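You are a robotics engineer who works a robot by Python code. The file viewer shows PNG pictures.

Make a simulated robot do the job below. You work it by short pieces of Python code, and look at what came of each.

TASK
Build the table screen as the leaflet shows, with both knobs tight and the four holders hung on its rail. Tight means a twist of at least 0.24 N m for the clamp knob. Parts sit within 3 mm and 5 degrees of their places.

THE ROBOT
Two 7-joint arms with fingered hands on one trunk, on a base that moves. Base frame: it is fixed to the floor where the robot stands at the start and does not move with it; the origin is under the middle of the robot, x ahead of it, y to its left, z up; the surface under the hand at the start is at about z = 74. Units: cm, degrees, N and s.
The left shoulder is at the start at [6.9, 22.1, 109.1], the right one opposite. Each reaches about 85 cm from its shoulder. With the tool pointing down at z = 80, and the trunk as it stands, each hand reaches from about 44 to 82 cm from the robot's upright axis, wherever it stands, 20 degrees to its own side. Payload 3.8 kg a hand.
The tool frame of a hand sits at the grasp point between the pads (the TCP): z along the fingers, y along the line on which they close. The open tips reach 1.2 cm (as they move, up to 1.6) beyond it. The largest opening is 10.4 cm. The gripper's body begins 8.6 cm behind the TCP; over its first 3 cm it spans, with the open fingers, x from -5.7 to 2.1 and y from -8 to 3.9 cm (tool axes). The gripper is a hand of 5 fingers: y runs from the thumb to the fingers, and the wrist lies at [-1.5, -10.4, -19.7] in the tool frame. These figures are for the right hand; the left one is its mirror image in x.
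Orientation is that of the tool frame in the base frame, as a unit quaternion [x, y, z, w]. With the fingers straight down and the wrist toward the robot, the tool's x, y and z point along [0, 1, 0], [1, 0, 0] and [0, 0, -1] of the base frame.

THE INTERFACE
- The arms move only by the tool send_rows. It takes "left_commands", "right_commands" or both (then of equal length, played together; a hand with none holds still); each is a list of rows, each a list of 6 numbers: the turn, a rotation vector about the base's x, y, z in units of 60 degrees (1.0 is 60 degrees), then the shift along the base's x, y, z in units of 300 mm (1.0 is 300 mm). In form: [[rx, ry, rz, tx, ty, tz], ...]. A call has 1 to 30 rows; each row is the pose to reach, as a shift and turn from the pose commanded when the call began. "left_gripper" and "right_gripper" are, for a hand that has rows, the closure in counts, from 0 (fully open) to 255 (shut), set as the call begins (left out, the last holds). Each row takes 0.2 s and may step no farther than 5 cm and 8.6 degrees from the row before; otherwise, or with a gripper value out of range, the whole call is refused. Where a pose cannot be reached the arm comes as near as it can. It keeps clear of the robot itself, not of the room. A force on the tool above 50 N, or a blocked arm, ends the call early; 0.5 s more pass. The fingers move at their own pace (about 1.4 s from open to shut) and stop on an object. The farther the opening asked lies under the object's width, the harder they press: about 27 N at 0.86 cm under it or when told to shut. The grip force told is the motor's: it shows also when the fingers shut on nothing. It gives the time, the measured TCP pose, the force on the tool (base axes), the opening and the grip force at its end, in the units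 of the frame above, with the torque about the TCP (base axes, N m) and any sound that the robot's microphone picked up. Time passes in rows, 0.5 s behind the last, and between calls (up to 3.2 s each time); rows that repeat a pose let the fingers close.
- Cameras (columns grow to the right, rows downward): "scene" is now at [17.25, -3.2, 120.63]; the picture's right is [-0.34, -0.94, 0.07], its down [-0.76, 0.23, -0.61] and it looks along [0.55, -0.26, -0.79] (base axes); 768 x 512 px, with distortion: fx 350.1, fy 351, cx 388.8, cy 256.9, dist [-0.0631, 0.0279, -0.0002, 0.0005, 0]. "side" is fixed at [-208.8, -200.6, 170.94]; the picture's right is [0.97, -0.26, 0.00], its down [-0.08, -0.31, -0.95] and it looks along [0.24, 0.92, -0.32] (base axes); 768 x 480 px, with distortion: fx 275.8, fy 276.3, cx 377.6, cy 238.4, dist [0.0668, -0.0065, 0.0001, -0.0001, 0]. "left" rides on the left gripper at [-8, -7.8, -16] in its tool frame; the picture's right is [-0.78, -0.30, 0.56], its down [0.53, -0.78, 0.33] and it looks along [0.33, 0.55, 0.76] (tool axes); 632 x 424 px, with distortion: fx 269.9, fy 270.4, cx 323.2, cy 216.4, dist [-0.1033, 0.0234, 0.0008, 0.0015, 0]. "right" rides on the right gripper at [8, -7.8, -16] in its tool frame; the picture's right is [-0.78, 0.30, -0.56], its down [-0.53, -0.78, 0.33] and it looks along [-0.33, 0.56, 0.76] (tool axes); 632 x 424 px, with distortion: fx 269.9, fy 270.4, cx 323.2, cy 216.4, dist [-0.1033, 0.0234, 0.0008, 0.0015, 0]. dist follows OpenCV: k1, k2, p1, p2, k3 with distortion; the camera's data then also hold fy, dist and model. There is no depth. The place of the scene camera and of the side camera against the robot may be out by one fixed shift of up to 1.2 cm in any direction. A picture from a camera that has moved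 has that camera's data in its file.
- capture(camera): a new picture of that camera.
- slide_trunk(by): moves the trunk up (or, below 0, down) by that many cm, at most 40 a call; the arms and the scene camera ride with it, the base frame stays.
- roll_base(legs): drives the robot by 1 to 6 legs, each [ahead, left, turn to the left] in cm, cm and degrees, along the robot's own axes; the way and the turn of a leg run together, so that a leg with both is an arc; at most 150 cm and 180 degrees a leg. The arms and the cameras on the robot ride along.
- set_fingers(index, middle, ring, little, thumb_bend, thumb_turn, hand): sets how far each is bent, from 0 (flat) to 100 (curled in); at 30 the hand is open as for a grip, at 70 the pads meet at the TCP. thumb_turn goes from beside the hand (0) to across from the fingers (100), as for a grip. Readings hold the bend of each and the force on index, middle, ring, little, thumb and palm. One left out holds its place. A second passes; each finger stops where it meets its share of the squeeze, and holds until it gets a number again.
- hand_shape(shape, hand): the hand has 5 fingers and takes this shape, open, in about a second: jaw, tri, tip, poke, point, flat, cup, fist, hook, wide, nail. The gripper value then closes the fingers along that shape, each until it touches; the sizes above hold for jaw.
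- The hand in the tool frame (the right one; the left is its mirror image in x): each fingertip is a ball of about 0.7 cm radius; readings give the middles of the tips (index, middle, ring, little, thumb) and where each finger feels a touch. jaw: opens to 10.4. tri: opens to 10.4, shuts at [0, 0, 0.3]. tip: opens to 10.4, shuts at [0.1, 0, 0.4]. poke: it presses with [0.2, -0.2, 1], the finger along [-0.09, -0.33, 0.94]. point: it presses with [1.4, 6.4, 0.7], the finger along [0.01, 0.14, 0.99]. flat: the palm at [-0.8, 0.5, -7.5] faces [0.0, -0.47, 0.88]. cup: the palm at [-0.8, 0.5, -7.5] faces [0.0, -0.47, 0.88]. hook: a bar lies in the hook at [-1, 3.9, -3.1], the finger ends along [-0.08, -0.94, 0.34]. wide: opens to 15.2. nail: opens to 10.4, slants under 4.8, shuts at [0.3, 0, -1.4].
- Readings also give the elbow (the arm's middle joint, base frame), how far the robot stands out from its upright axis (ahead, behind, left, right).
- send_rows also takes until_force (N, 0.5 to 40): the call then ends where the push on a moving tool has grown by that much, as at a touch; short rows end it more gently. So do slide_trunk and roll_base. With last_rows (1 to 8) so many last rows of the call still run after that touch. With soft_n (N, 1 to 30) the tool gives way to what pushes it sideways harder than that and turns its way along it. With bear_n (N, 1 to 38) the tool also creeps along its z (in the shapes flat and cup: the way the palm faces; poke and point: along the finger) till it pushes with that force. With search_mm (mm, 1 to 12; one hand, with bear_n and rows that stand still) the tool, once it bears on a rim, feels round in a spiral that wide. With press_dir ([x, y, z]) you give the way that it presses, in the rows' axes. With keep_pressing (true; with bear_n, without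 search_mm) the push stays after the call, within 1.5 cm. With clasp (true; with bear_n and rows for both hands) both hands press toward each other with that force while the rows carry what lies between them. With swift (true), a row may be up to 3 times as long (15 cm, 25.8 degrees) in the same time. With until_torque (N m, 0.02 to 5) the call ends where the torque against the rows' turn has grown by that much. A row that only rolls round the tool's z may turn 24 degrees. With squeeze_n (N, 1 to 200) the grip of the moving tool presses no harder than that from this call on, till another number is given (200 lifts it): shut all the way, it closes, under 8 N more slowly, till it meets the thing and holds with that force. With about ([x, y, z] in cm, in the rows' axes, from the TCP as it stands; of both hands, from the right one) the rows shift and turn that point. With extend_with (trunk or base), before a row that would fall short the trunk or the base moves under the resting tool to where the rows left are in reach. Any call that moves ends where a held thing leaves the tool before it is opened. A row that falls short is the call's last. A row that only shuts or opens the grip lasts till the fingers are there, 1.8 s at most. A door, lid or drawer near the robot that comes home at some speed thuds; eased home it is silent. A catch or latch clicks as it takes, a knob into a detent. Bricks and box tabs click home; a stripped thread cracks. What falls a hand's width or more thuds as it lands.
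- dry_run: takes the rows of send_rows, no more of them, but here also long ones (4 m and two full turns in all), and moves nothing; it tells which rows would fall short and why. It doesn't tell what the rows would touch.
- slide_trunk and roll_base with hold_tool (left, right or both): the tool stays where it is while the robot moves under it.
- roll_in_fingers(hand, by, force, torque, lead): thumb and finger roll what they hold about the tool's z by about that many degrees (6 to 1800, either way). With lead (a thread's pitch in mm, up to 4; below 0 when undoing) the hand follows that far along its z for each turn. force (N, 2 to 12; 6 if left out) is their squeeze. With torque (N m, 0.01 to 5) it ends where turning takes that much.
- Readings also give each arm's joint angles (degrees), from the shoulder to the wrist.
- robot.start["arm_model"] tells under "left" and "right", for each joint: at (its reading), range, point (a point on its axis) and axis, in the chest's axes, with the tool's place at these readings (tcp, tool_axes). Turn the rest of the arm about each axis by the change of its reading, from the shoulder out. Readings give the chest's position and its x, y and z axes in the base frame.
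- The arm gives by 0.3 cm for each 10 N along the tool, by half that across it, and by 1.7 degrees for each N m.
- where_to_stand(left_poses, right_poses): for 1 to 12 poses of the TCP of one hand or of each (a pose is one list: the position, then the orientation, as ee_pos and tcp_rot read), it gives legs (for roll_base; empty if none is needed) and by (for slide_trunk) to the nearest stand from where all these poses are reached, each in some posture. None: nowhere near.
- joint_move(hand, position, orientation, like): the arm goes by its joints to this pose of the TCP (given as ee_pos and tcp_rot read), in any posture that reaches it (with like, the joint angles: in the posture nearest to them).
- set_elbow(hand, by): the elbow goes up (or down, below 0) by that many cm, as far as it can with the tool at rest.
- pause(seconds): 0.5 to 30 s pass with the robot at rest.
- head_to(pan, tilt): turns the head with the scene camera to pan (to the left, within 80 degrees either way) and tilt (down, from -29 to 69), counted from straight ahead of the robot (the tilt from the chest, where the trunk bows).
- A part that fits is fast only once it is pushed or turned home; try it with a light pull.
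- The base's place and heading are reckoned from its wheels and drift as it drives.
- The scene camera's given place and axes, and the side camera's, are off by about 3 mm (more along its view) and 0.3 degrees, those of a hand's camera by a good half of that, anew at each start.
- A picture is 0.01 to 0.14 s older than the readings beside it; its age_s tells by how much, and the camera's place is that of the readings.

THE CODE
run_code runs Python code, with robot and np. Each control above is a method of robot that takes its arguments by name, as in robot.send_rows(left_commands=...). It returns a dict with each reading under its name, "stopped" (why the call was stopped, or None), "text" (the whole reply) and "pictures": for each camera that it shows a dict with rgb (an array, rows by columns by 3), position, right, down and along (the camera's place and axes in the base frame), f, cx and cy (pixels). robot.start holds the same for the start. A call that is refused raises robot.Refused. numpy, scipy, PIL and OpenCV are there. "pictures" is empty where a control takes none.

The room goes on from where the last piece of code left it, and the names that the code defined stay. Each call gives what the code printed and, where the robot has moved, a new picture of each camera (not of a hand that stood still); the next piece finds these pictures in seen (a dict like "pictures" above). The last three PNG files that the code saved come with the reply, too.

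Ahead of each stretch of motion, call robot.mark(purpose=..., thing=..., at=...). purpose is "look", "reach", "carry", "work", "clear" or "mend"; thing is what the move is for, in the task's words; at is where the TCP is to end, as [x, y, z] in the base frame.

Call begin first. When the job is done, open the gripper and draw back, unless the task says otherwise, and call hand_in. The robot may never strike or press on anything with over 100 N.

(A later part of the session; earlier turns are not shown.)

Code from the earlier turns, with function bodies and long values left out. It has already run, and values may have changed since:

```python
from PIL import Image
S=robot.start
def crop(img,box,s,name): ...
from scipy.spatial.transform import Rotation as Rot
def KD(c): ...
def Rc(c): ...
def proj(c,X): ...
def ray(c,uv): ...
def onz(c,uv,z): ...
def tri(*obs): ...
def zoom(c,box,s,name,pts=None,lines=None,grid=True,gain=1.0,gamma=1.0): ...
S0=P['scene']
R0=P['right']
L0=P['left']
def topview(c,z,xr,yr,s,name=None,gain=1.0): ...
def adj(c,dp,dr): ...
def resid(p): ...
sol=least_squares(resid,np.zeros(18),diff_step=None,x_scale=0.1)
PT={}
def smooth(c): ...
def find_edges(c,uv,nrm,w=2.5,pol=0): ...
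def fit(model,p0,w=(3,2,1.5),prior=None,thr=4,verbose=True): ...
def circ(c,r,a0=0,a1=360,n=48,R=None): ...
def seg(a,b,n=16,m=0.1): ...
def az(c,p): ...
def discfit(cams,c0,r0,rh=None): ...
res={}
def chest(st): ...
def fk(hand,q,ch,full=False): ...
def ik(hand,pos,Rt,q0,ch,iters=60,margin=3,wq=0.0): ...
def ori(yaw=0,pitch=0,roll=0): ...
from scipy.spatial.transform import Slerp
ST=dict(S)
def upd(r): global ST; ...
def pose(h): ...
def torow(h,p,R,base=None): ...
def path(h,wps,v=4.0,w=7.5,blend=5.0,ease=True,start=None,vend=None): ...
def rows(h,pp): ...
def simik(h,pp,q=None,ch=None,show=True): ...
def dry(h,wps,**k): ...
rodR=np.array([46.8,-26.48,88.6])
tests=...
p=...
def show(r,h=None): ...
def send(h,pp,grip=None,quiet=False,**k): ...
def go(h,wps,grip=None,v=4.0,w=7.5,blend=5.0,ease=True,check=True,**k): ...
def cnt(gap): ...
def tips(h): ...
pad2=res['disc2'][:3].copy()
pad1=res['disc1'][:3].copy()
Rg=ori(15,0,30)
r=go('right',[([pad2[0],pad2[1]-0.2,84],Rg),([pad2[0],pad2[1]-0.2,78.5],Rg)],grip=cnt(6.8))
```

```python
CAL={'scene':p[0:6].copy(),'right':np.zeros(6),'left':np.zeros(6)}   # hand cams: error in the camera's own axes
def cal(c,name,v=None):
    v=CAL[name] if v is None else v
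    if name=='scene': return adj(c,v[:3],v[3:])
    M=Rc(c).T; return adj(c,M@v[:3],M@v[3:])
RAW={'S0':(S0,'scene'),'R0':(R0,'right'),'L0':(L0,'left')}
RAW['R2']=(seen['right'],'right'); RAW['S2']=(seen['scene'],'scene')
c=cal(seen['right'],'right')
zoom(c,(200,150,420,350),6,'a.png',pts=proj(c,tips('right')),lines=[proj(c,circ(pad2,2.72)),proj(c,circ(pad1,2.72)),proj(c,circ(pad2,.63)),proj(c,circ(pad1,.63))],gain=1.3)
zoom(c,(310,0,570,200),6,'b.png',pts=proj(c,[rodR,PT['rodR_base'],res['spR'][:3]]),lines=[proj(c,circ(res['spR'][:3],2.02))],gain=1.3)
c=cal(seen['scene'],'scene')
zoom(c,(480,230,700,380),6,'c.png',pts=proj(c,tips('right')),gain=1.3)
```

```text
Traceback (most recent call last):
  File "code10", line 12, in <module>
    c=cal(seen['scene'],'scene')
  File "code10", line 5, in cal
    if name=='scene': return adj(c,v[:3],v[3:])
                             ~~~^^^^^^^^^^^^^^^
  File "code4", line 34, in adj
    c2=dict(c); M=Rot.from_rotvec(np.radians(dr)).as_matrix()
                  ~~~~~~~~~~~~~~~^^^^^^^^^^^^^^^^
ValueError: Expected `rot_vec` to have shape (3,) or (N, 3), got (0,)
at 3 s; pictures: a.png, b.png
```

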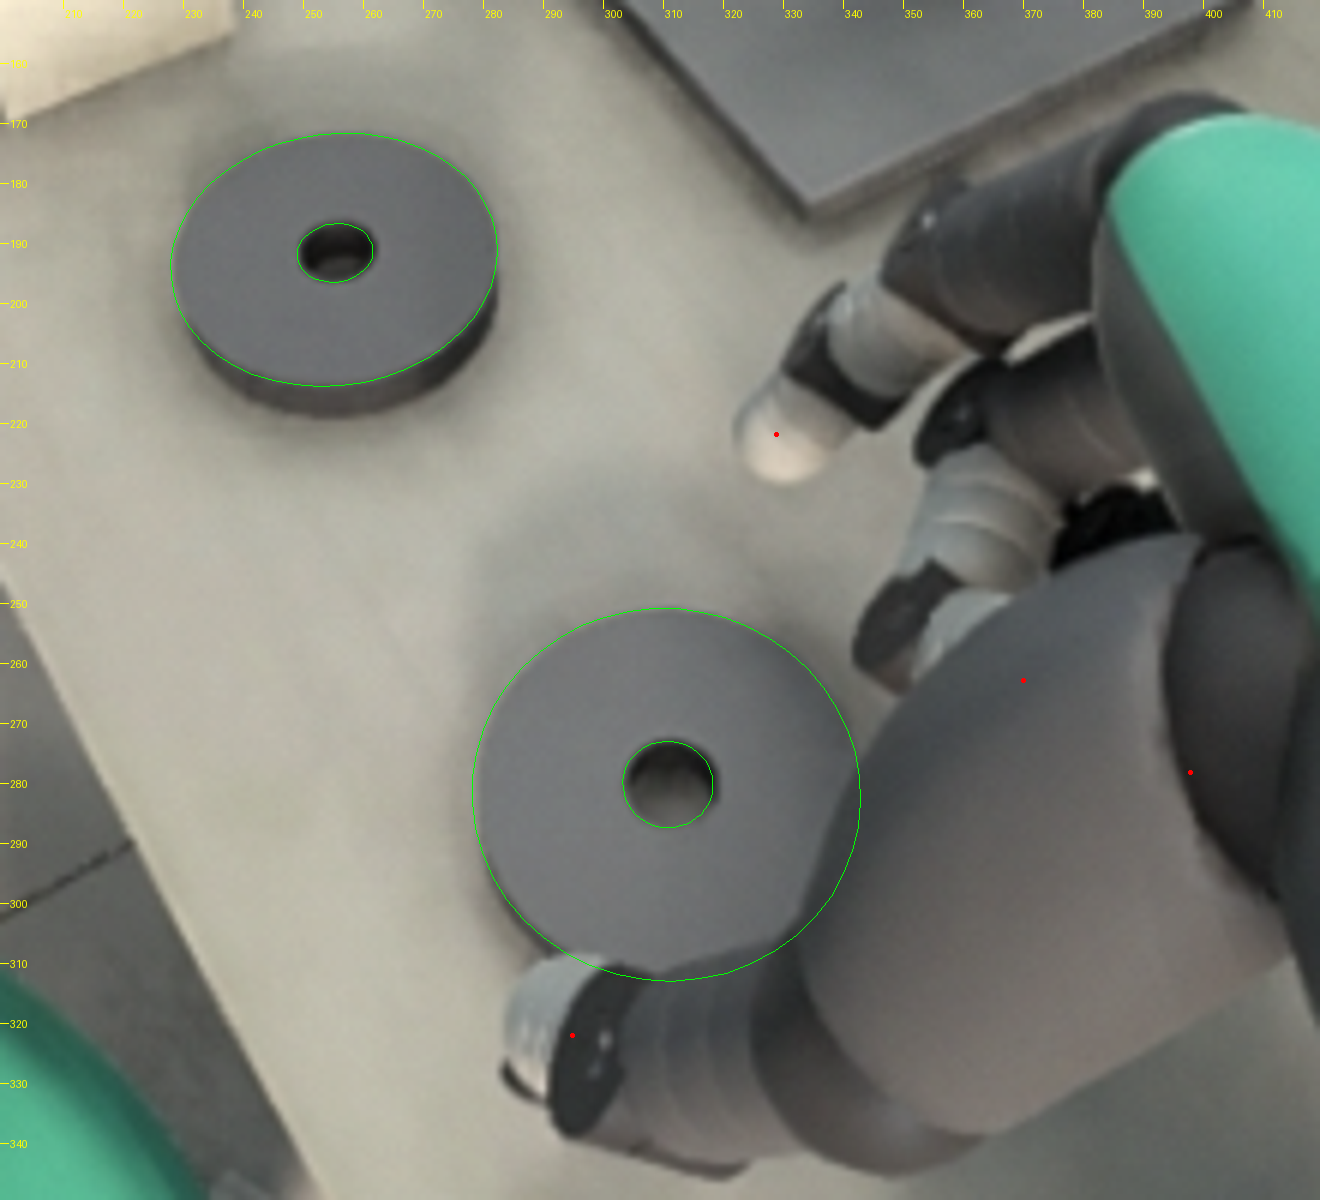

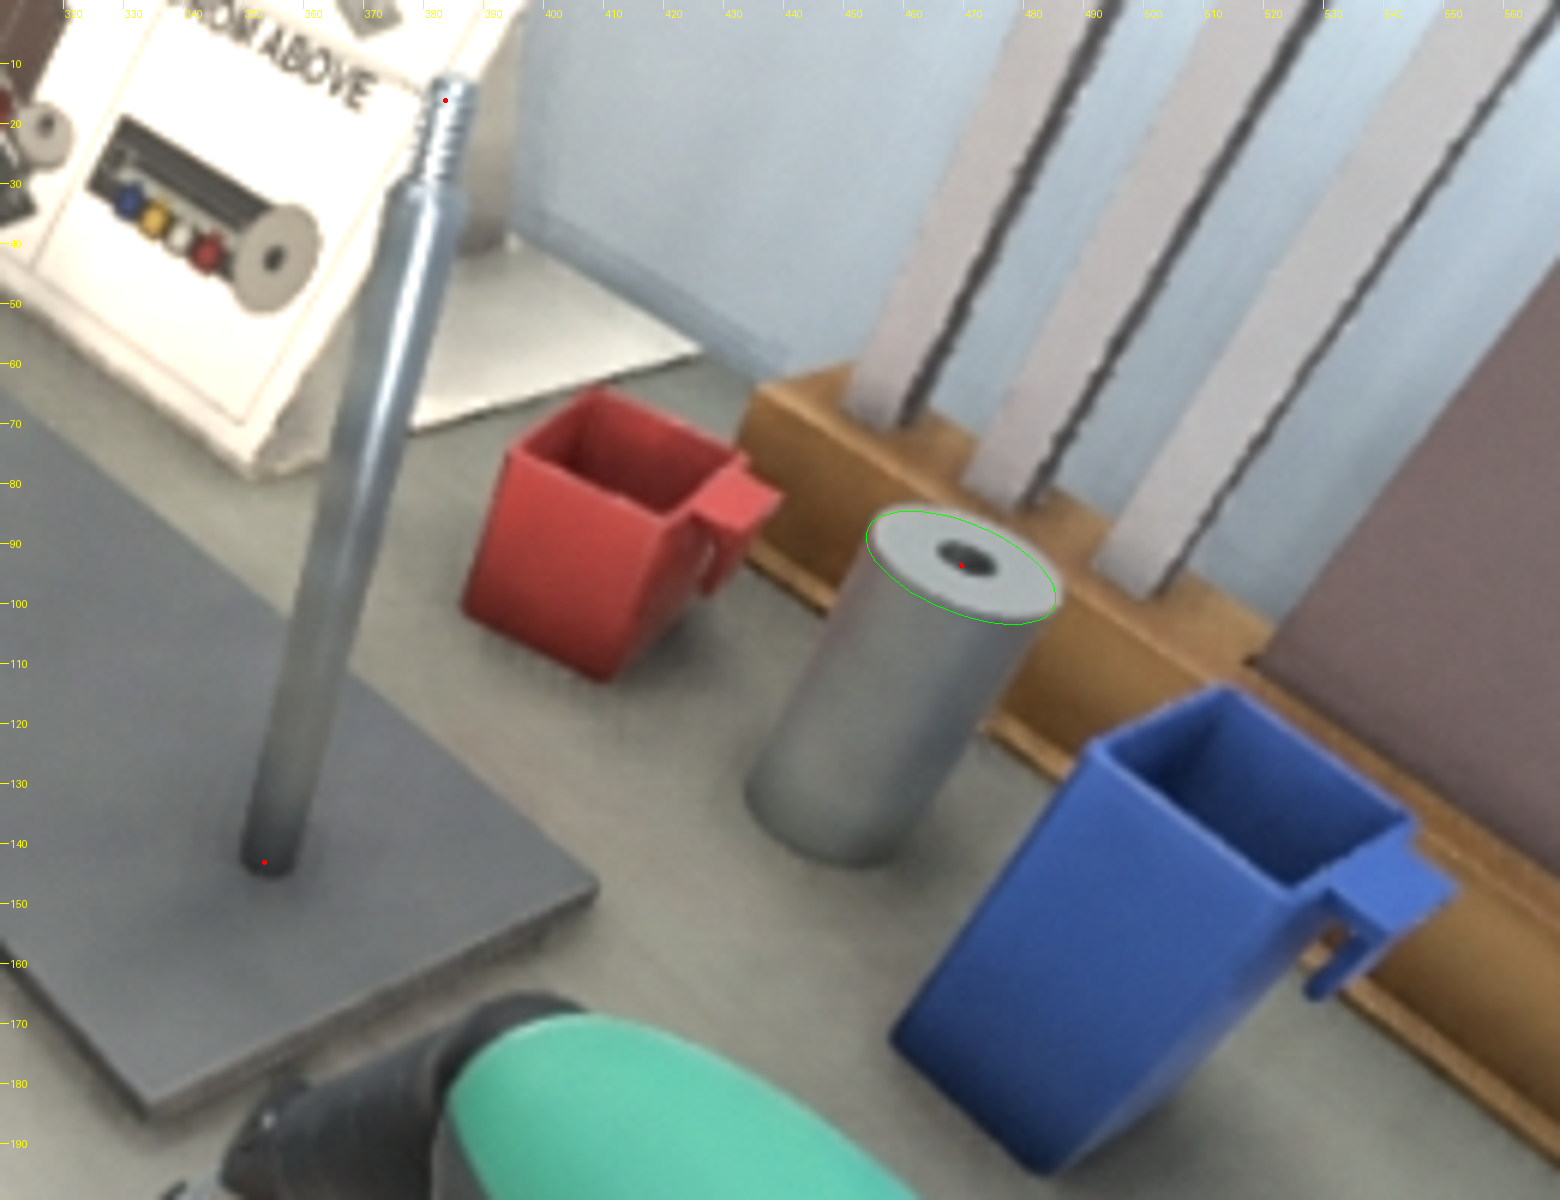

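```python
CAL['scene']=sol.x[:6].copy()
def lin(h,target,steps,R=None):
    """straight move; steps = list of step lengths (cm), last is repeated/cut to fit"""
    p0,R0_=pose(h); d=np.array(target,float)-p0; L=np.linalg.norm(d); s=0; out=[]; i=0
    sl=Slerp([0,1],Rot.from_matrix([R0_,R0_ if R is None else R]))
    while s<L-1e-6:
        s=min(L,s+steps[min(i,len(steps)-1)]); i+=1; out.append((p0+d*s/L,sl(s/L).as_matrix()))
    return out
def still(h,n=2): return [pose(h)]*n
T=tips('right'); mid=(T[0]+T[4])/2; p0,R0_=pose('right')
tgt=p0+np.array([29.56,-31.72,74.6])-mid
pp=[(tgt+[0,0,z],R0_) for z in(3.0,2.4,1.9,1.4,0.95,0.6,0.4,0.25,0.12,0,-0.1,-0.2,-0.3,-0.4)]
r=send('right',pp,until_force=2.5); print(tips('right'))
```

```text
t 5.8 stopped: stopped in row 10 (right hand): the force on the tool changed by as much as was asked; the commanded pose now lies on the row's line, as far along as the tool got
  right [ 29.69 -32.    75.02] z [-0.13  0.48 -0.87] y [ 0.97  0.25 -0.  ] F [0.7, 0.2, 2.0] M [-0.02, 0.05, -0.03] gap 6.75 grip 0.0 ff [0.8, 0.0, 0.0, 0.1, 1.3, 0.0]
   q [80.5, 115.9, -110.1, 127.2, 135.0, -25.8, -41.1] tips [[0.02, 4.09, 0.35], [-0.92, -0.37, -4.64], [-2.49, -0.74, -5.48], [-3.61, -0.74, -6.22], [0.1, -4.19, 0.27]]
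   right_touch : [[-0.49, 4.37, 1.02], None, None, None, [-0.46, -4.62, 1.09]]
   right joints allow a turn about the tool's z of : [10.0, -160.0]
   stopped in row 10 (right hand) : the force on the tool changed by as much as was asked; the commanded pose now lies on the row's line, as far along as the tool got
[[ 33.6  -30.77  74.71]
 [ 30.14 -35.1   78.59]
 [ 30.23 -36.91  78.54]
 [ 30.57 -38.21  78.62]
 [ 25.58 -32.85  74.85]]
at 6 s; pictures: scene, right, side
```

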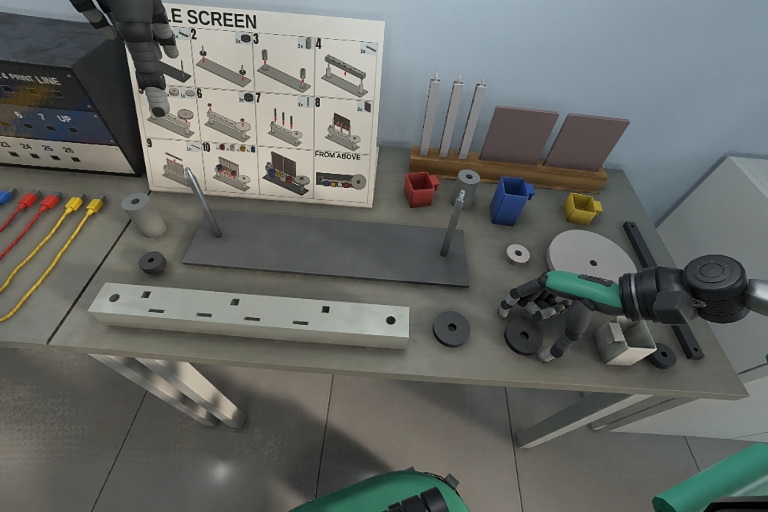

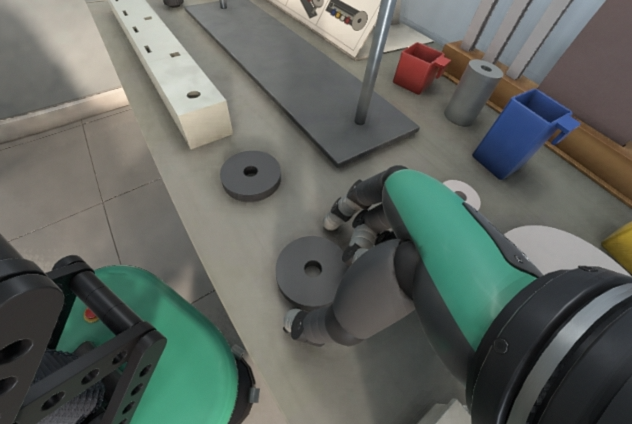

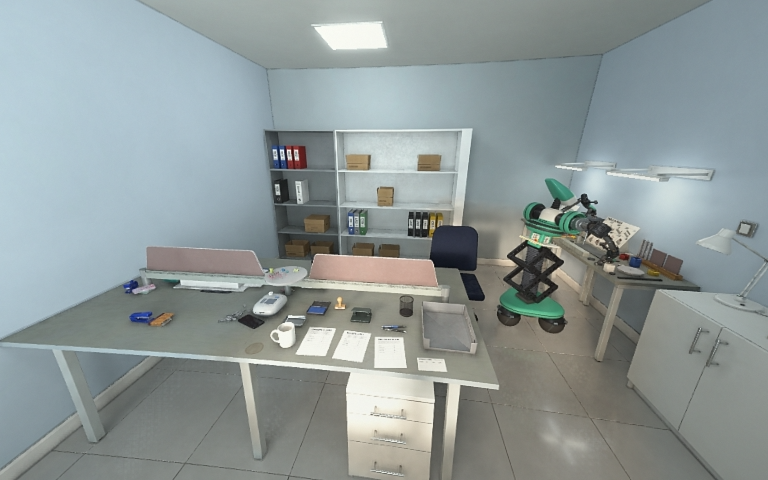

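```python
r=send('right',still('right',1),grip=255,squeeze_n=6,bear_n=2.5,press_dir=[0,0,-1]); print(tips('right'))
```

```text
t 6.5 stopped: None
  right [ 29.71 -31.82  75.21] z [-0.13  0.48 -0.87] y [ 0.97  0.25 -0.  ] F [0.9, 0.4, 2.5] M [0.02, -0.01, -0.02] gap 5.63 grip 0.1 ff [1.3, 0.0, 0.0, 0.0, 1.1, 0.1]
   q [80.4, 116.1, -110.1, 127.4, 135.0, -25.7, -41.2] tips [[0.03, 3.26, 0.47], [-0.92, -0.37, -4.64], [-2.49, -0.74, -5.48], [-3.61, -0.74, -6.22], [0.14, -3.75, 0.33]]
   right_touch : [[-0.42, 3.53, 1.12], None, None, None, [-0.43, -3.96, 1.09]]
   right joints allow a turn about the tool's z of : [10.0, -160.0]
[[ 32.8  -30.74  74.82]
 [ 30.14 -34.92  78.78]
 [ 30.24 -36.73  78.72]
 [ 30.58 -38.03  78.81]
 [ 26.01 -32.5   75.  ]]
at 7 s; pictures: scene, right, side
```

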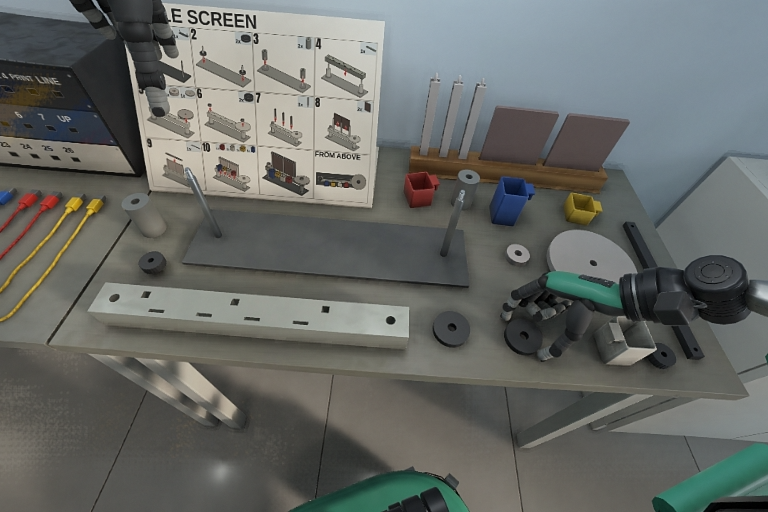

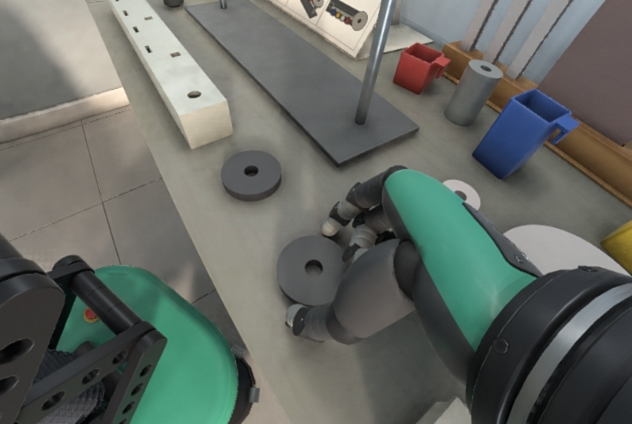

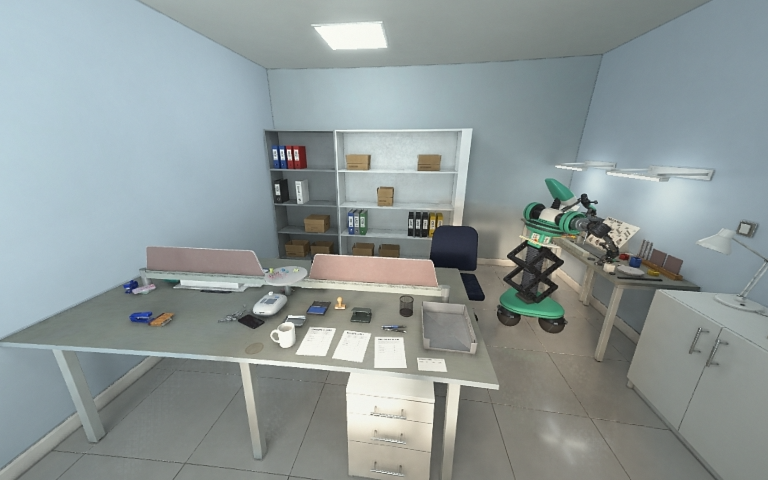

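```python
r=show(robot.pause(seconds=0.5),'right'); print(tips('right'))
c=cal(robot.capture(camera='right')['pictures']['right'],'right')
zoom(c,(260,200,380,350),8,'a.png',pts=proj(c,tips('right')),lines=[proj(c,circ(pad2,2.72)),proj(c,circ(pad2,.63))],gain=1.3)
s=cal(robot.capture(camera='scene')['pictures']['scene'],'scene')
zoom(s,(485,280,605,375),10,'b.png',pts=proj(s,tips('right')),gain=1.5)
```

```text
t 7.0 stopped: None
  right [ 29.72 -31.8   75.23] z [-0.13  0.48 -0.87] y [ 0.97  0.25 -0.  ] F [-0.4, -1.1, 3.7] M [-0.03, -0.02, 0.01] gap 5.05 grip 5.8 ff [2.9, 0.0, 0.0, 0.0, 2.0, 0.0]
   q [80.5, 116.1, -110.2, 127.4, 135.0, -25.7, -41.2] tips [[0.02, 2.97, 0.41], [-0.92, -0.37, -4.64], [-2.49, -0.74, -5.48], [-3.61, -0.74, -6.22], [0.08, -3.44, 0.36]]
   left_mean force : [0.54, 0.13, -0.02]
   right_mean force : [0.04, 0.0, 2.83]
   right_touch : [[-0.36, 2.9, 0.84], None, None, None, [-0.04, -3.29, 0.73]]
[[ 32.54 -30.83  74.88]
 [ 30.15 -34.9   78.8 ]
 [ 30.25 -36.71  78.74]
 [ 30.59 -38.01  78.83]
 [ 26.33 -32.43  74.96]]
at 7 s; pictures: scene, right, side, a.png, b.png
```

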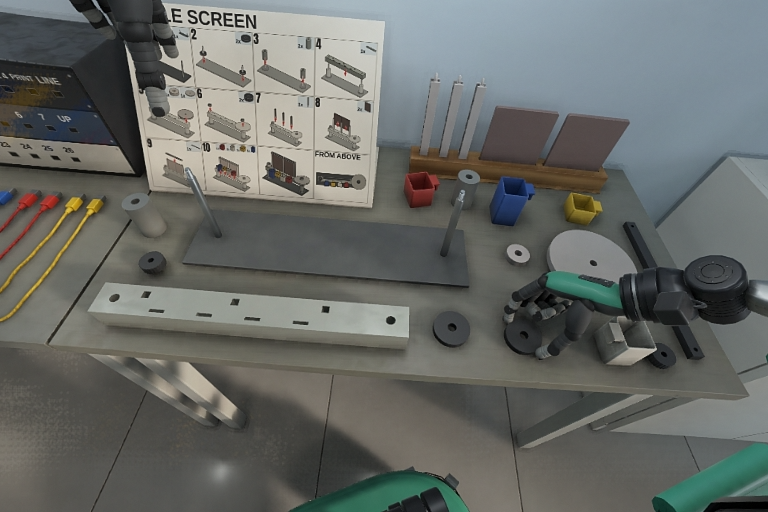

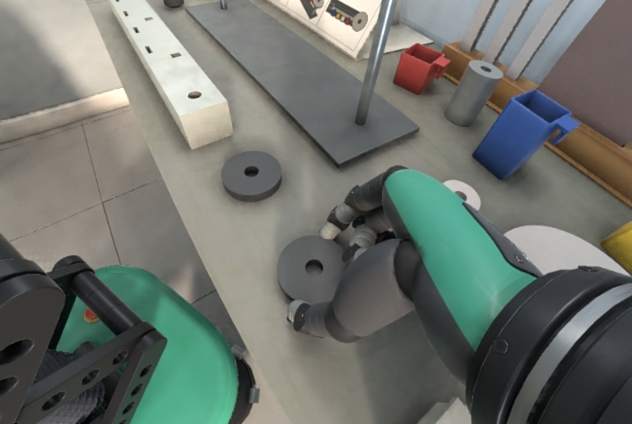

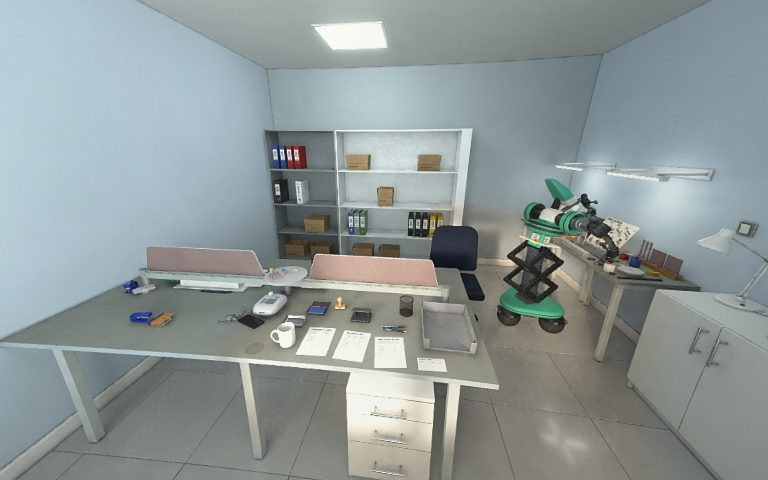

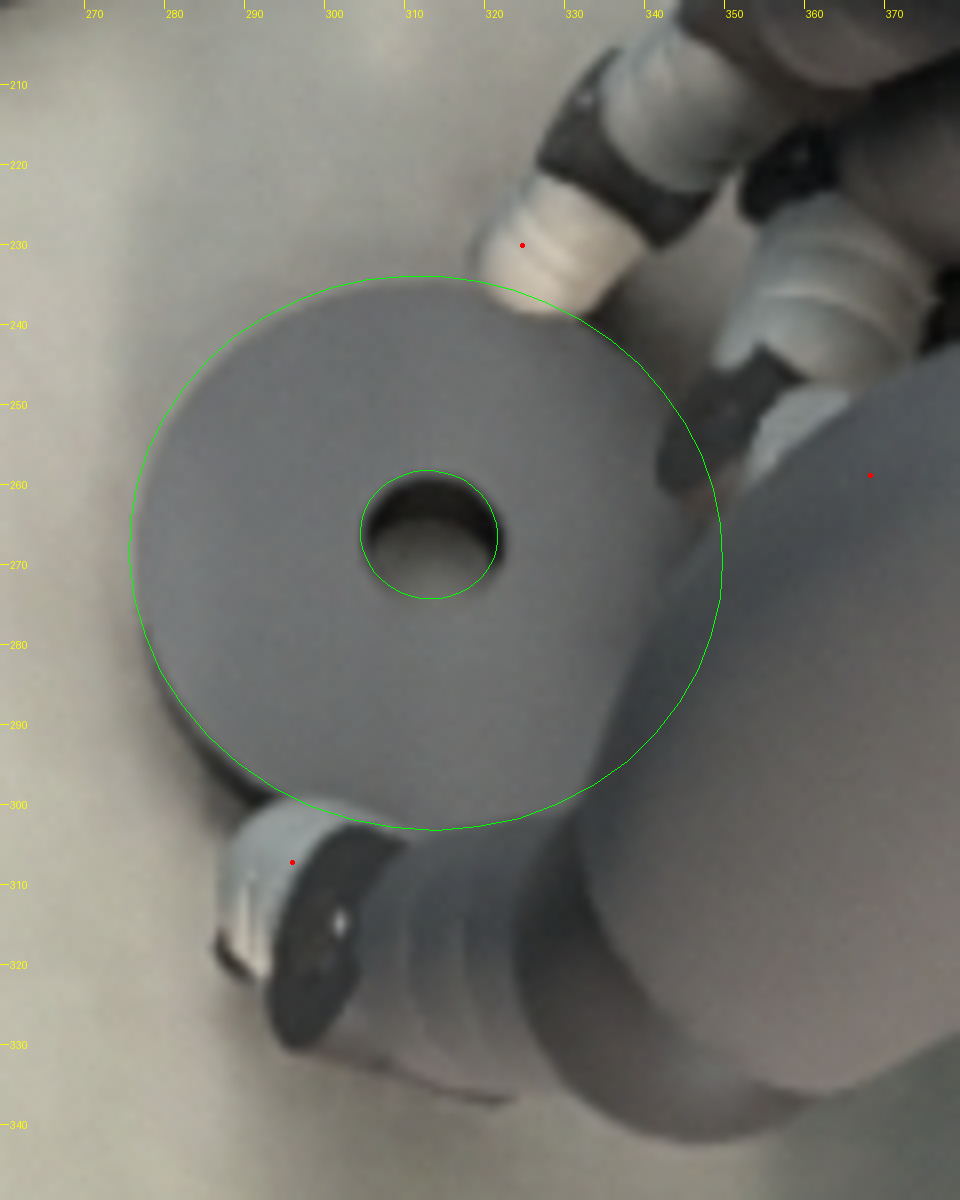

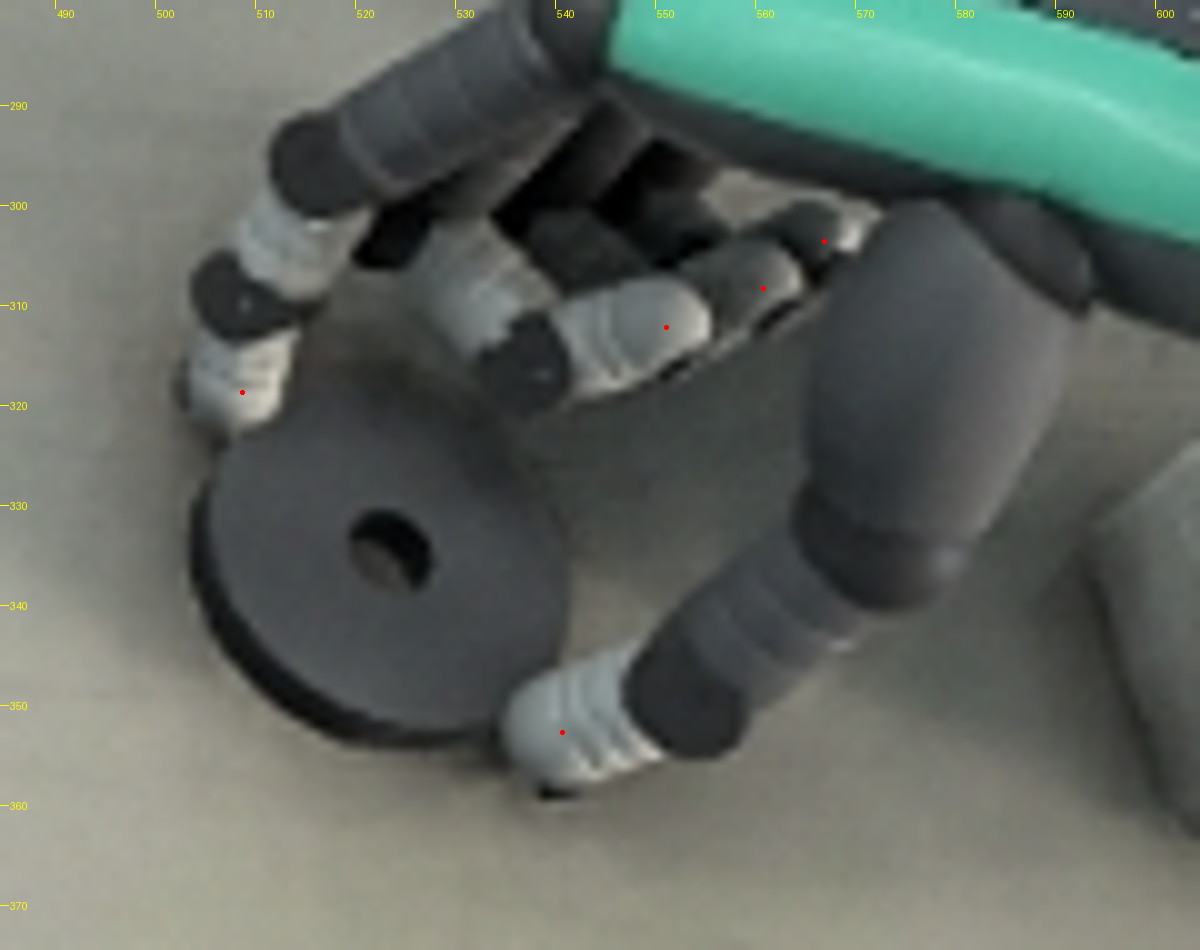

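```python
robot.mark(purpose='carry',thing='black pad onto the right rod',at=[46.9,-26.6,75.9])
p0,R0_=pose('right')
r=send('right',[(p0+[0,0,z],R0_) for z in(0.3,0.8,1.5,2.3,3.0)]); print(tips('right'))
```

```text
t 8.5 stopped: None
  right [ 29.64 -31.74  78.28] z [-0.13  0.48 -0.87] y [ 0.97  0.26 -0.  ] F [0.0, -0.2, -0.7] M [0.0, 0.01, -0.04] gap 4.74 grip 6.4 ff [5.2, 0.0, 0.1, 0.0, 5.2, 0.0]
   q [78.5, 119.9, -104.0, 130.8, 133.3, -28.6, -36.3] tips [[0.02, 2.9, 0.43], [-0.94, -0.17, -5.82], [-2.51, -0.47, -6.53], [-3.68, -0.59, -6.96], [0.09, -3.39, 0.26]]
   right_touch : [[-0.11, 2.41, 0.29], None, None, None, [0.23, -2.78, 0.31]]
   right joints allow a turn about the tool's z of : [20.0, -170.0]
[[ 32.38 -30.78  77.91]
 [ 30.43 -35.36  82.87]
 [ 30.58 -37.1   82.7 ]
 [ 30.78 -38.32  82.5 ]
 [ 26.31 -32.41  78.1 ]]
at 9 s; pictures: scene, right, side
```

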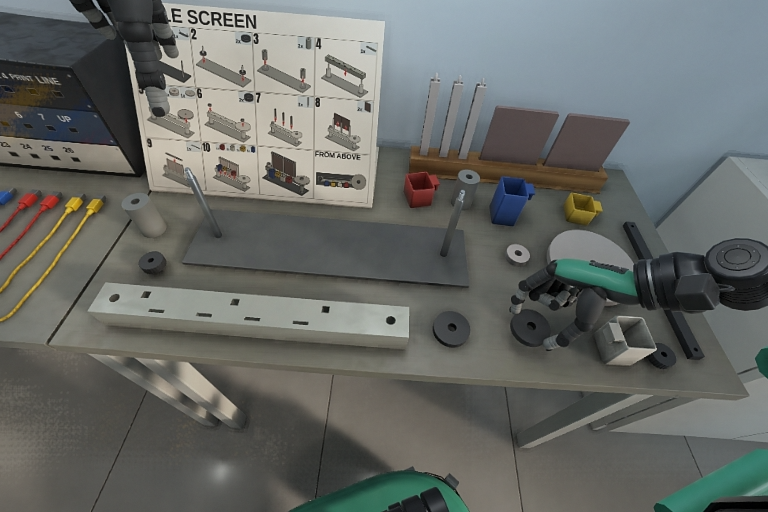

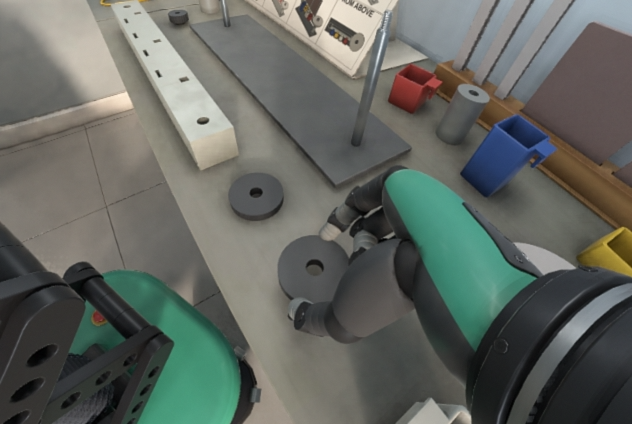

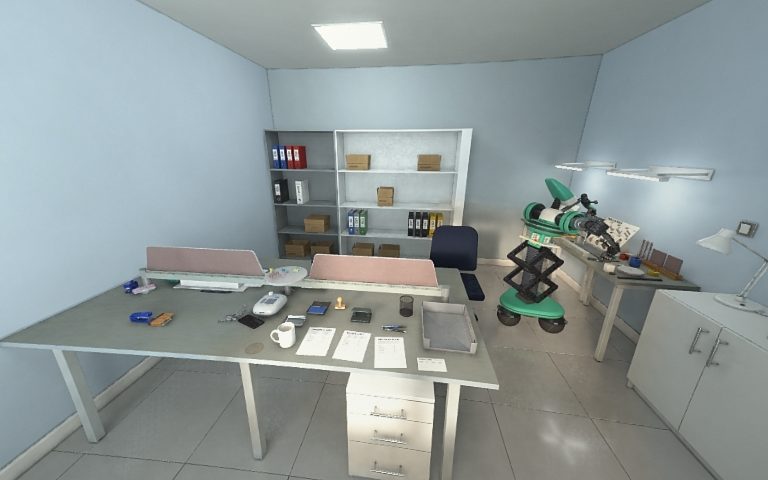

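```python
def cams(*names): return [cal(seen[n] if n in seen else robot.capture(camera=n)['pictures'][n],n) for n in names]
def tiltR(a,b): return Rot.from_rotvec(np.radians([a,b,0])).as_matrix()
def fit_ring(cs,c0,r,rh,arcs,tilt0=(0,0),w=(4,2,1.5)):
    """top face of a ring. arcs[i]= list of (a0,a1) of the rim to use in camera i"""
    def m(p):
        R=tiltR(p[3],p[4]); L=[]
        for c,A in zip(cs,arcs):
            for a0,a1 in A: L.append((c,circ(p[:3],r,a0,a1,max(6,int((a1-a0)/6)),R)))
            if rh: L.append((c,circ(p[:3],rh,0,360,24,R)))
        return L
    p=fit(m,list(c0)+list(tilt0),w=w,prior=lambda q:[(q[3]-tilt0[0])*0.05,(q[4]-tilt0[1])*0.05])
    return p,m
def overlay(c,m,p,s=8,name='a.png',pad=25,extra=None,pts=None,gain=1.3):
    Ls=[proj(c,it[1]) for it in m(p) if it[0] is c]+([proj(c,e) for e in extra] if extra else [])
    A=np.vstack(Ls); b=(int(A[:,0].min()-pad),int(A[:,1].min()-pad),int(A[:,0].max()+pad),int(A[:,1].max()+pad))
    s=min(s,1100/max(b[2]-b[0],b[3]-b[1]))
    return zoom(c,b,s,name,lines=Ls,pts=None if pts is None else proj(c,pts),gain=gain)
def side_by_side(ims,name):
    W=sum(i.width for i in ims);H=max(i.height for i in ims); o=Image.new('RGB',(W,H));x=0
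    for i in ims: o.paste(i,(x,0)); x+=i.width
    o.save(name)
c,s=cams('right','scene')
pf,m=fit_ring([c,s],pad2+[0,0,3.0],2.70,0.64,[[(35,160),(235,270)],[(25,80),(220,300)]])
side_by_side([overlay(c,m,pf,6,None),overlay(s,m,pf,8,None)],'a.png')
p0,R0_=pose('right'); inh=R0_.T@(pf[:3]-p0); print('in hand',inh)
```

```text
fit [ 29.56 -31.5   77.86  -0.81  -0.09] n 88 med 0.11
in hand [ 0.01 -0.02  0.49]
at 9 s; pictures: a.png
```

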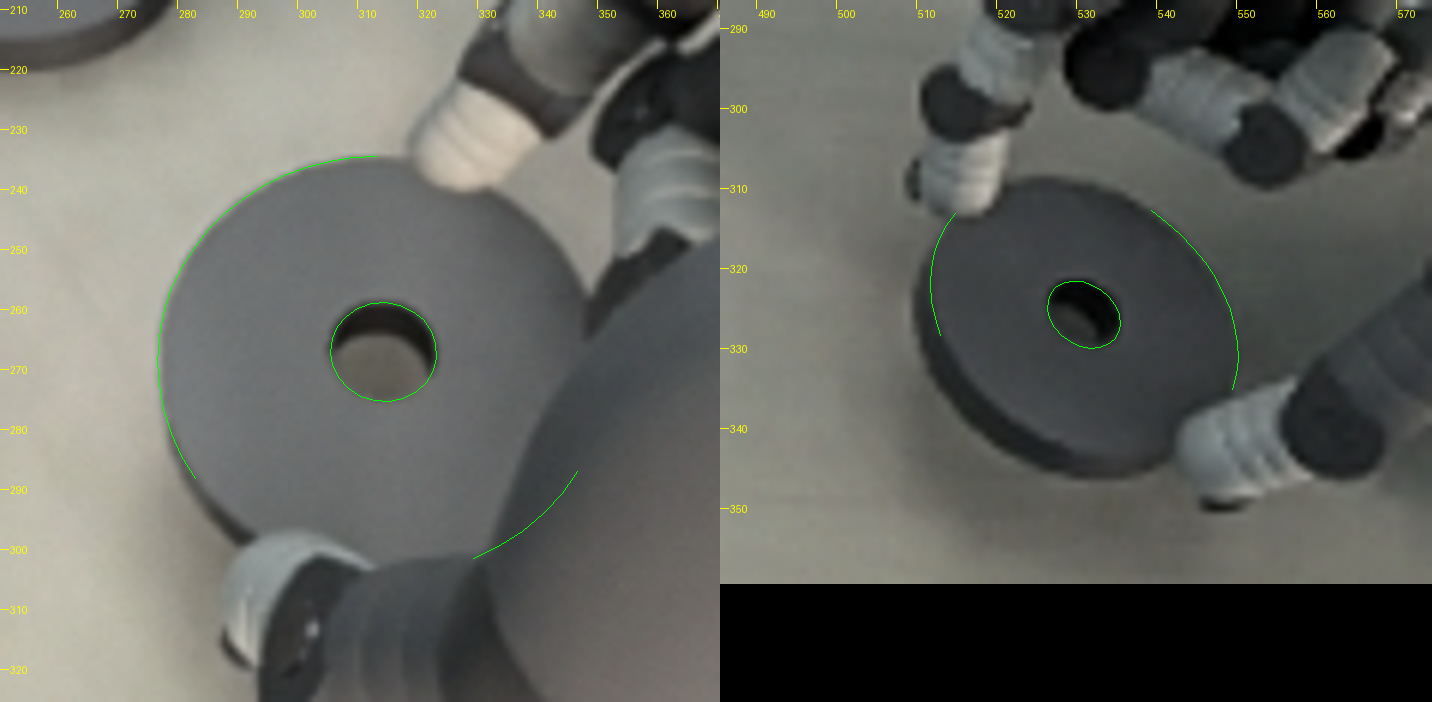

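```python
rodR=np.array([46.83,-26.5,88.8])
Rg=ori(8,0,30)
tg=np.array([rodR[0],rodR[1],90.6])-Rg@inh
r=go('right',[(tg+[-10,-3,1.5],Rg),(tg+[0,0,1.2],Rg),(tg,Rg)],v=3.5,blend=6)
c,s=[cal(r['pictures'][n],n) for n in('right','scene')]
p0,R0_=pose('right')
pf,m=fit_ring([c,s],p0+R0_@inh,2.70,0.64,[[(35,160),(280,330)],[(25,80),(220,300)]])
rod=lambda P:[seg(P-[0,0,14],P,30,0),circ(P,0.3),circ(P-[0,0,1.6],0.56),circ(P-[0,0,14.2],0.56)]
side_by_side([overlay(c,m,pf,6,None,extra=rod(rodR)),overlay(s,m,pf,8,None,extra=rod(rodR))],'a.png')
```

```text
t 10.9 stopped: None
  right [ 46.9  -26.68  90.76] z [-0.07  0.5  -0.87] y [ 0.99  0.14 -0.  ] F [0.0, 0.2, 0.1] M [0.0, -0.02, -0.01] gap 4.68 grip 6.8 ff [5.0, 0.0, 0.0, 0.0, 5.1, 0.0]
   q [63.4, 95.3, -56.6, 121.3, 106.9, -40.0, 20.7] tips [[0.02, 2.9, 0.43], [-0.86, -0.2, -5.92], [-2.46, -0.42, -6.62], [-3.69, -0.54, -7.07], [-0.12, -3.42, 0.27]]
   right_touch : [[-0.05, 2.4, 0.27], None, None, None, [0.05, -2.77, 0.4]]
   right joints allow a turn about the tool's z of : [160.0, -180.0]
Traceback (most recent call last):
  File "code16", line 6, in <module>
    c,s=[cal(r['pictures'][n],n) for n in('right','scene')]
             ~~~~~~~~~~~~~^^^
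KeyError: 'right'
at 11 s; pictures: scene, right, side
```

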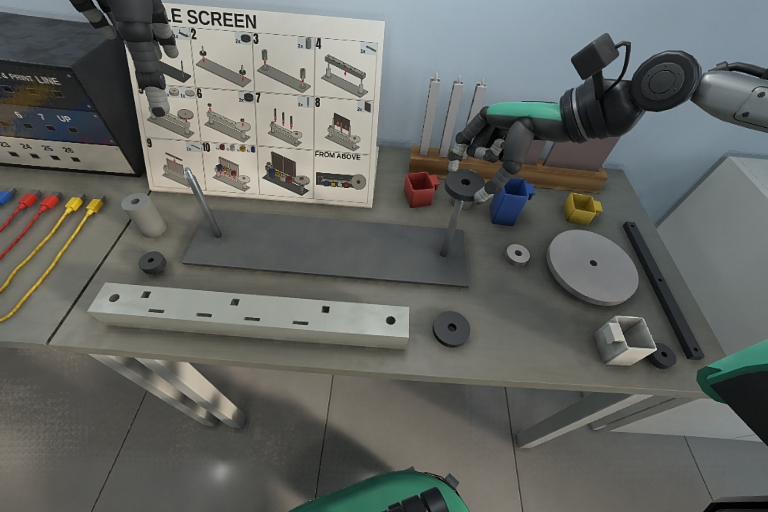

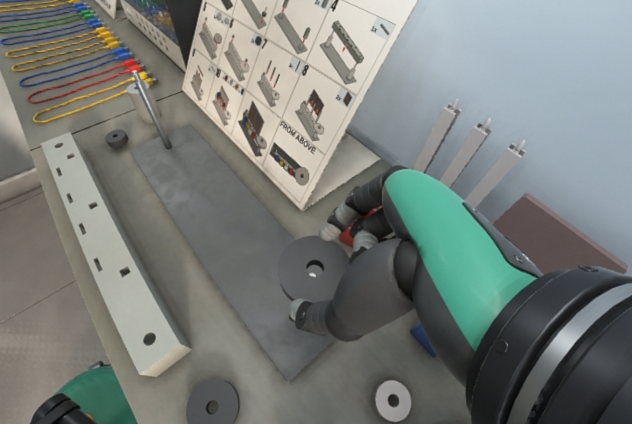

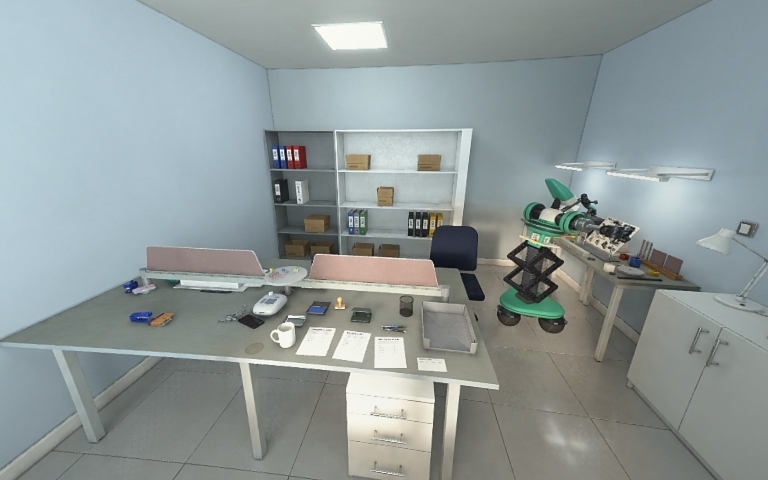

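```python
def snap(*names): return [cal(robot.capture(camera=n)['pictures'][n],n) for n in names]
RAW['R3']=(seen['right'],'right')
c,s=cams('right','scene')
p0,R0_=pose('right')
pf,m=fit_ring([c,s],p0+R0_@inh,2.70,0.64,[[(35,160),(280,330)],[(25,80),(220,300)]])
rod=lambda P:[seg(P-[0,0,14],P,30,0),circ(P,0.3),circ(P-[0,0,1.6],0.56),circ(P-[0,0,14.2],0.56)]
side_by_side([overlay(c,m,pf,7,None,extra=rod(rodR)[1:2]),overlay(s,m,pf,8,None,extra=rod(rodR))],'a.png')
```

```text
fit [ 46.91 -26.58  90.33   0.16  -1.98] n 90 med 0.19
at 11 s; pictures: a.png
```

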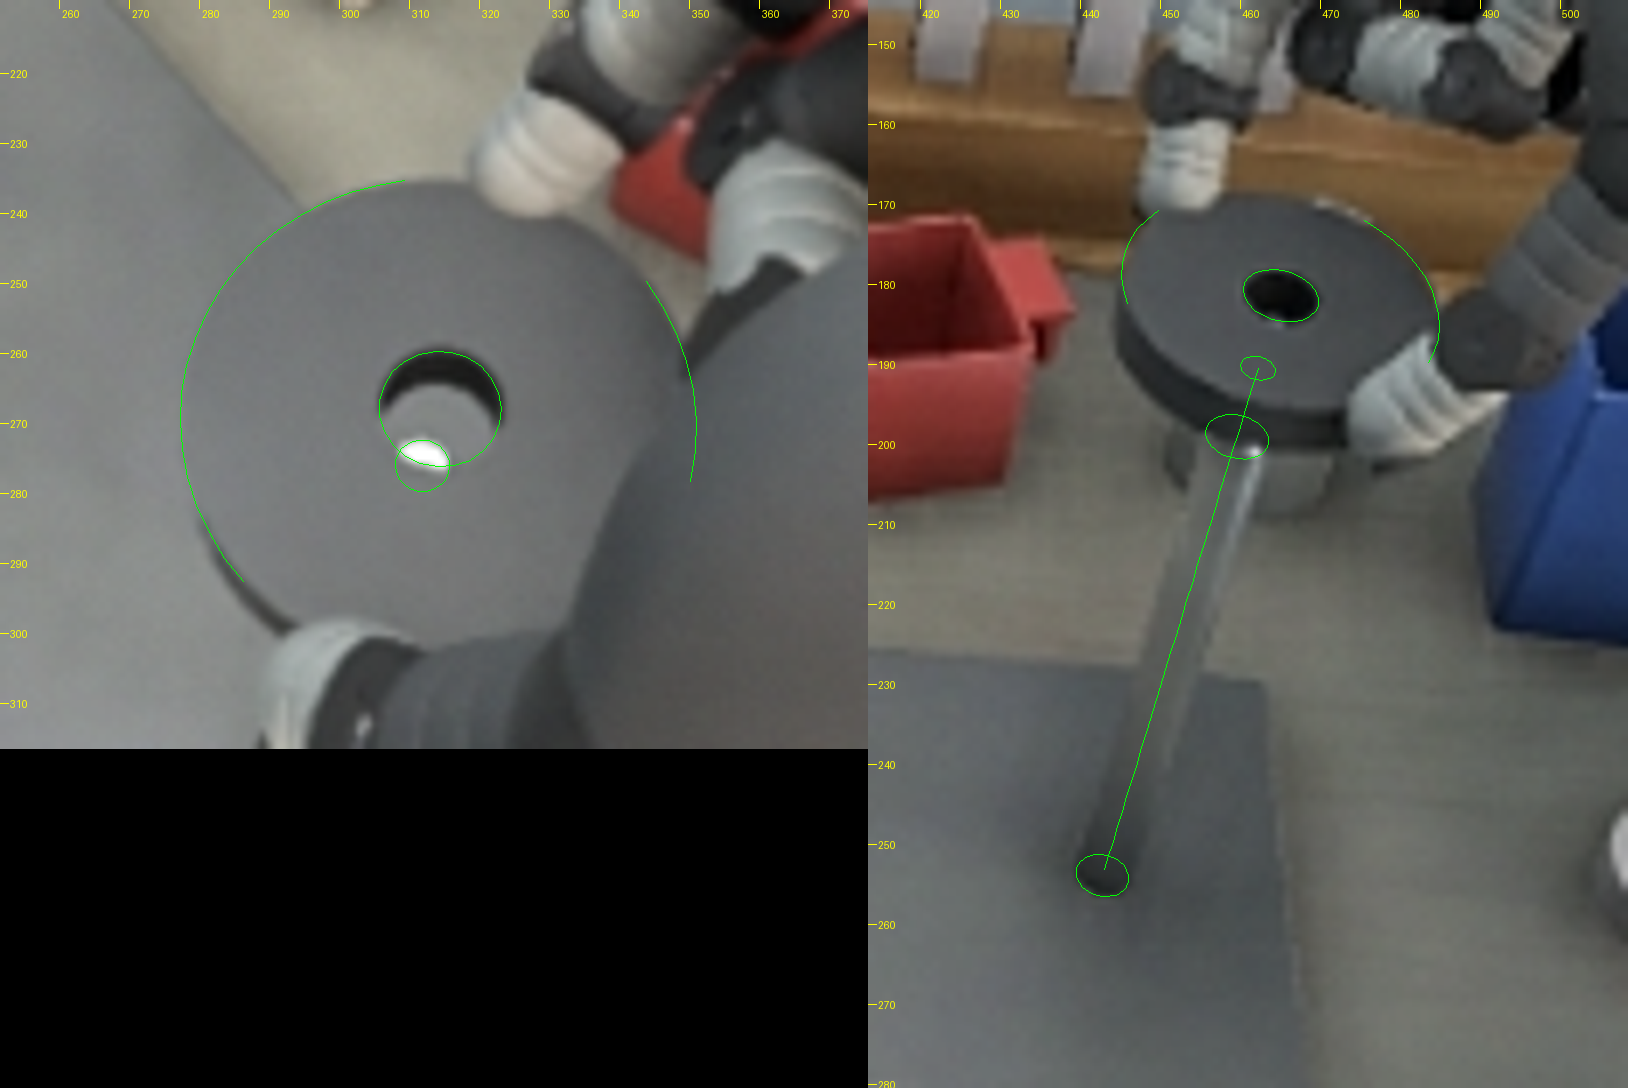

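```python
p0,R0_=pose('right'); d=np.array([rodR[0]-pf[0],rodR[1]-pf[1],0])
pp=[(p0+d+[0,0,-z],R0_) for z in np.arange(0.3,8.5,0.5)]
r=send('right',pp,until_force=3)
```

```text
t 12.9 stopped: stopped in row 8 (right hand): the force on the tool changed by as much as was asked; the commanded pose now lies on the row's line, as far along as the tool got
  right [ 46.91 -27.02  88.35] z [-0.07  0.5  -0.87] y [ 0.99  0.14 -0.  ] F [2.9, 0.4, -0.5] M [0.01, -0.02, 0.01] gap 3.91 grip 5.7 ff [5.6, 0.1, 0.0, 0.1, 3.3, 0.0]
   q [61.1, 94.9, -58.7, 120.6, 106.1, -36.4, 18.7] tips [[-0.02, 2.65, 0.4], [-0.86, -0.2, -5.92], [-2.46, -0.42, -6.62], [-3.69, -0.54, -7.07], [0.13, -2.77, 0.32]]
   right_touch : [[-0.14, 2.13, 0.45], None, None, None, [-0.27, -2.93, 1.06]]
   right joints allow a turn about the tool's z of : [160.0, -180.0]
   stopped in row 8 (right hand) : the force on the tool changed by as much as was asked; the commanded pose now lies on the row's line, as far along as the tool got
at 13 s; pictures: scene, right, side
```

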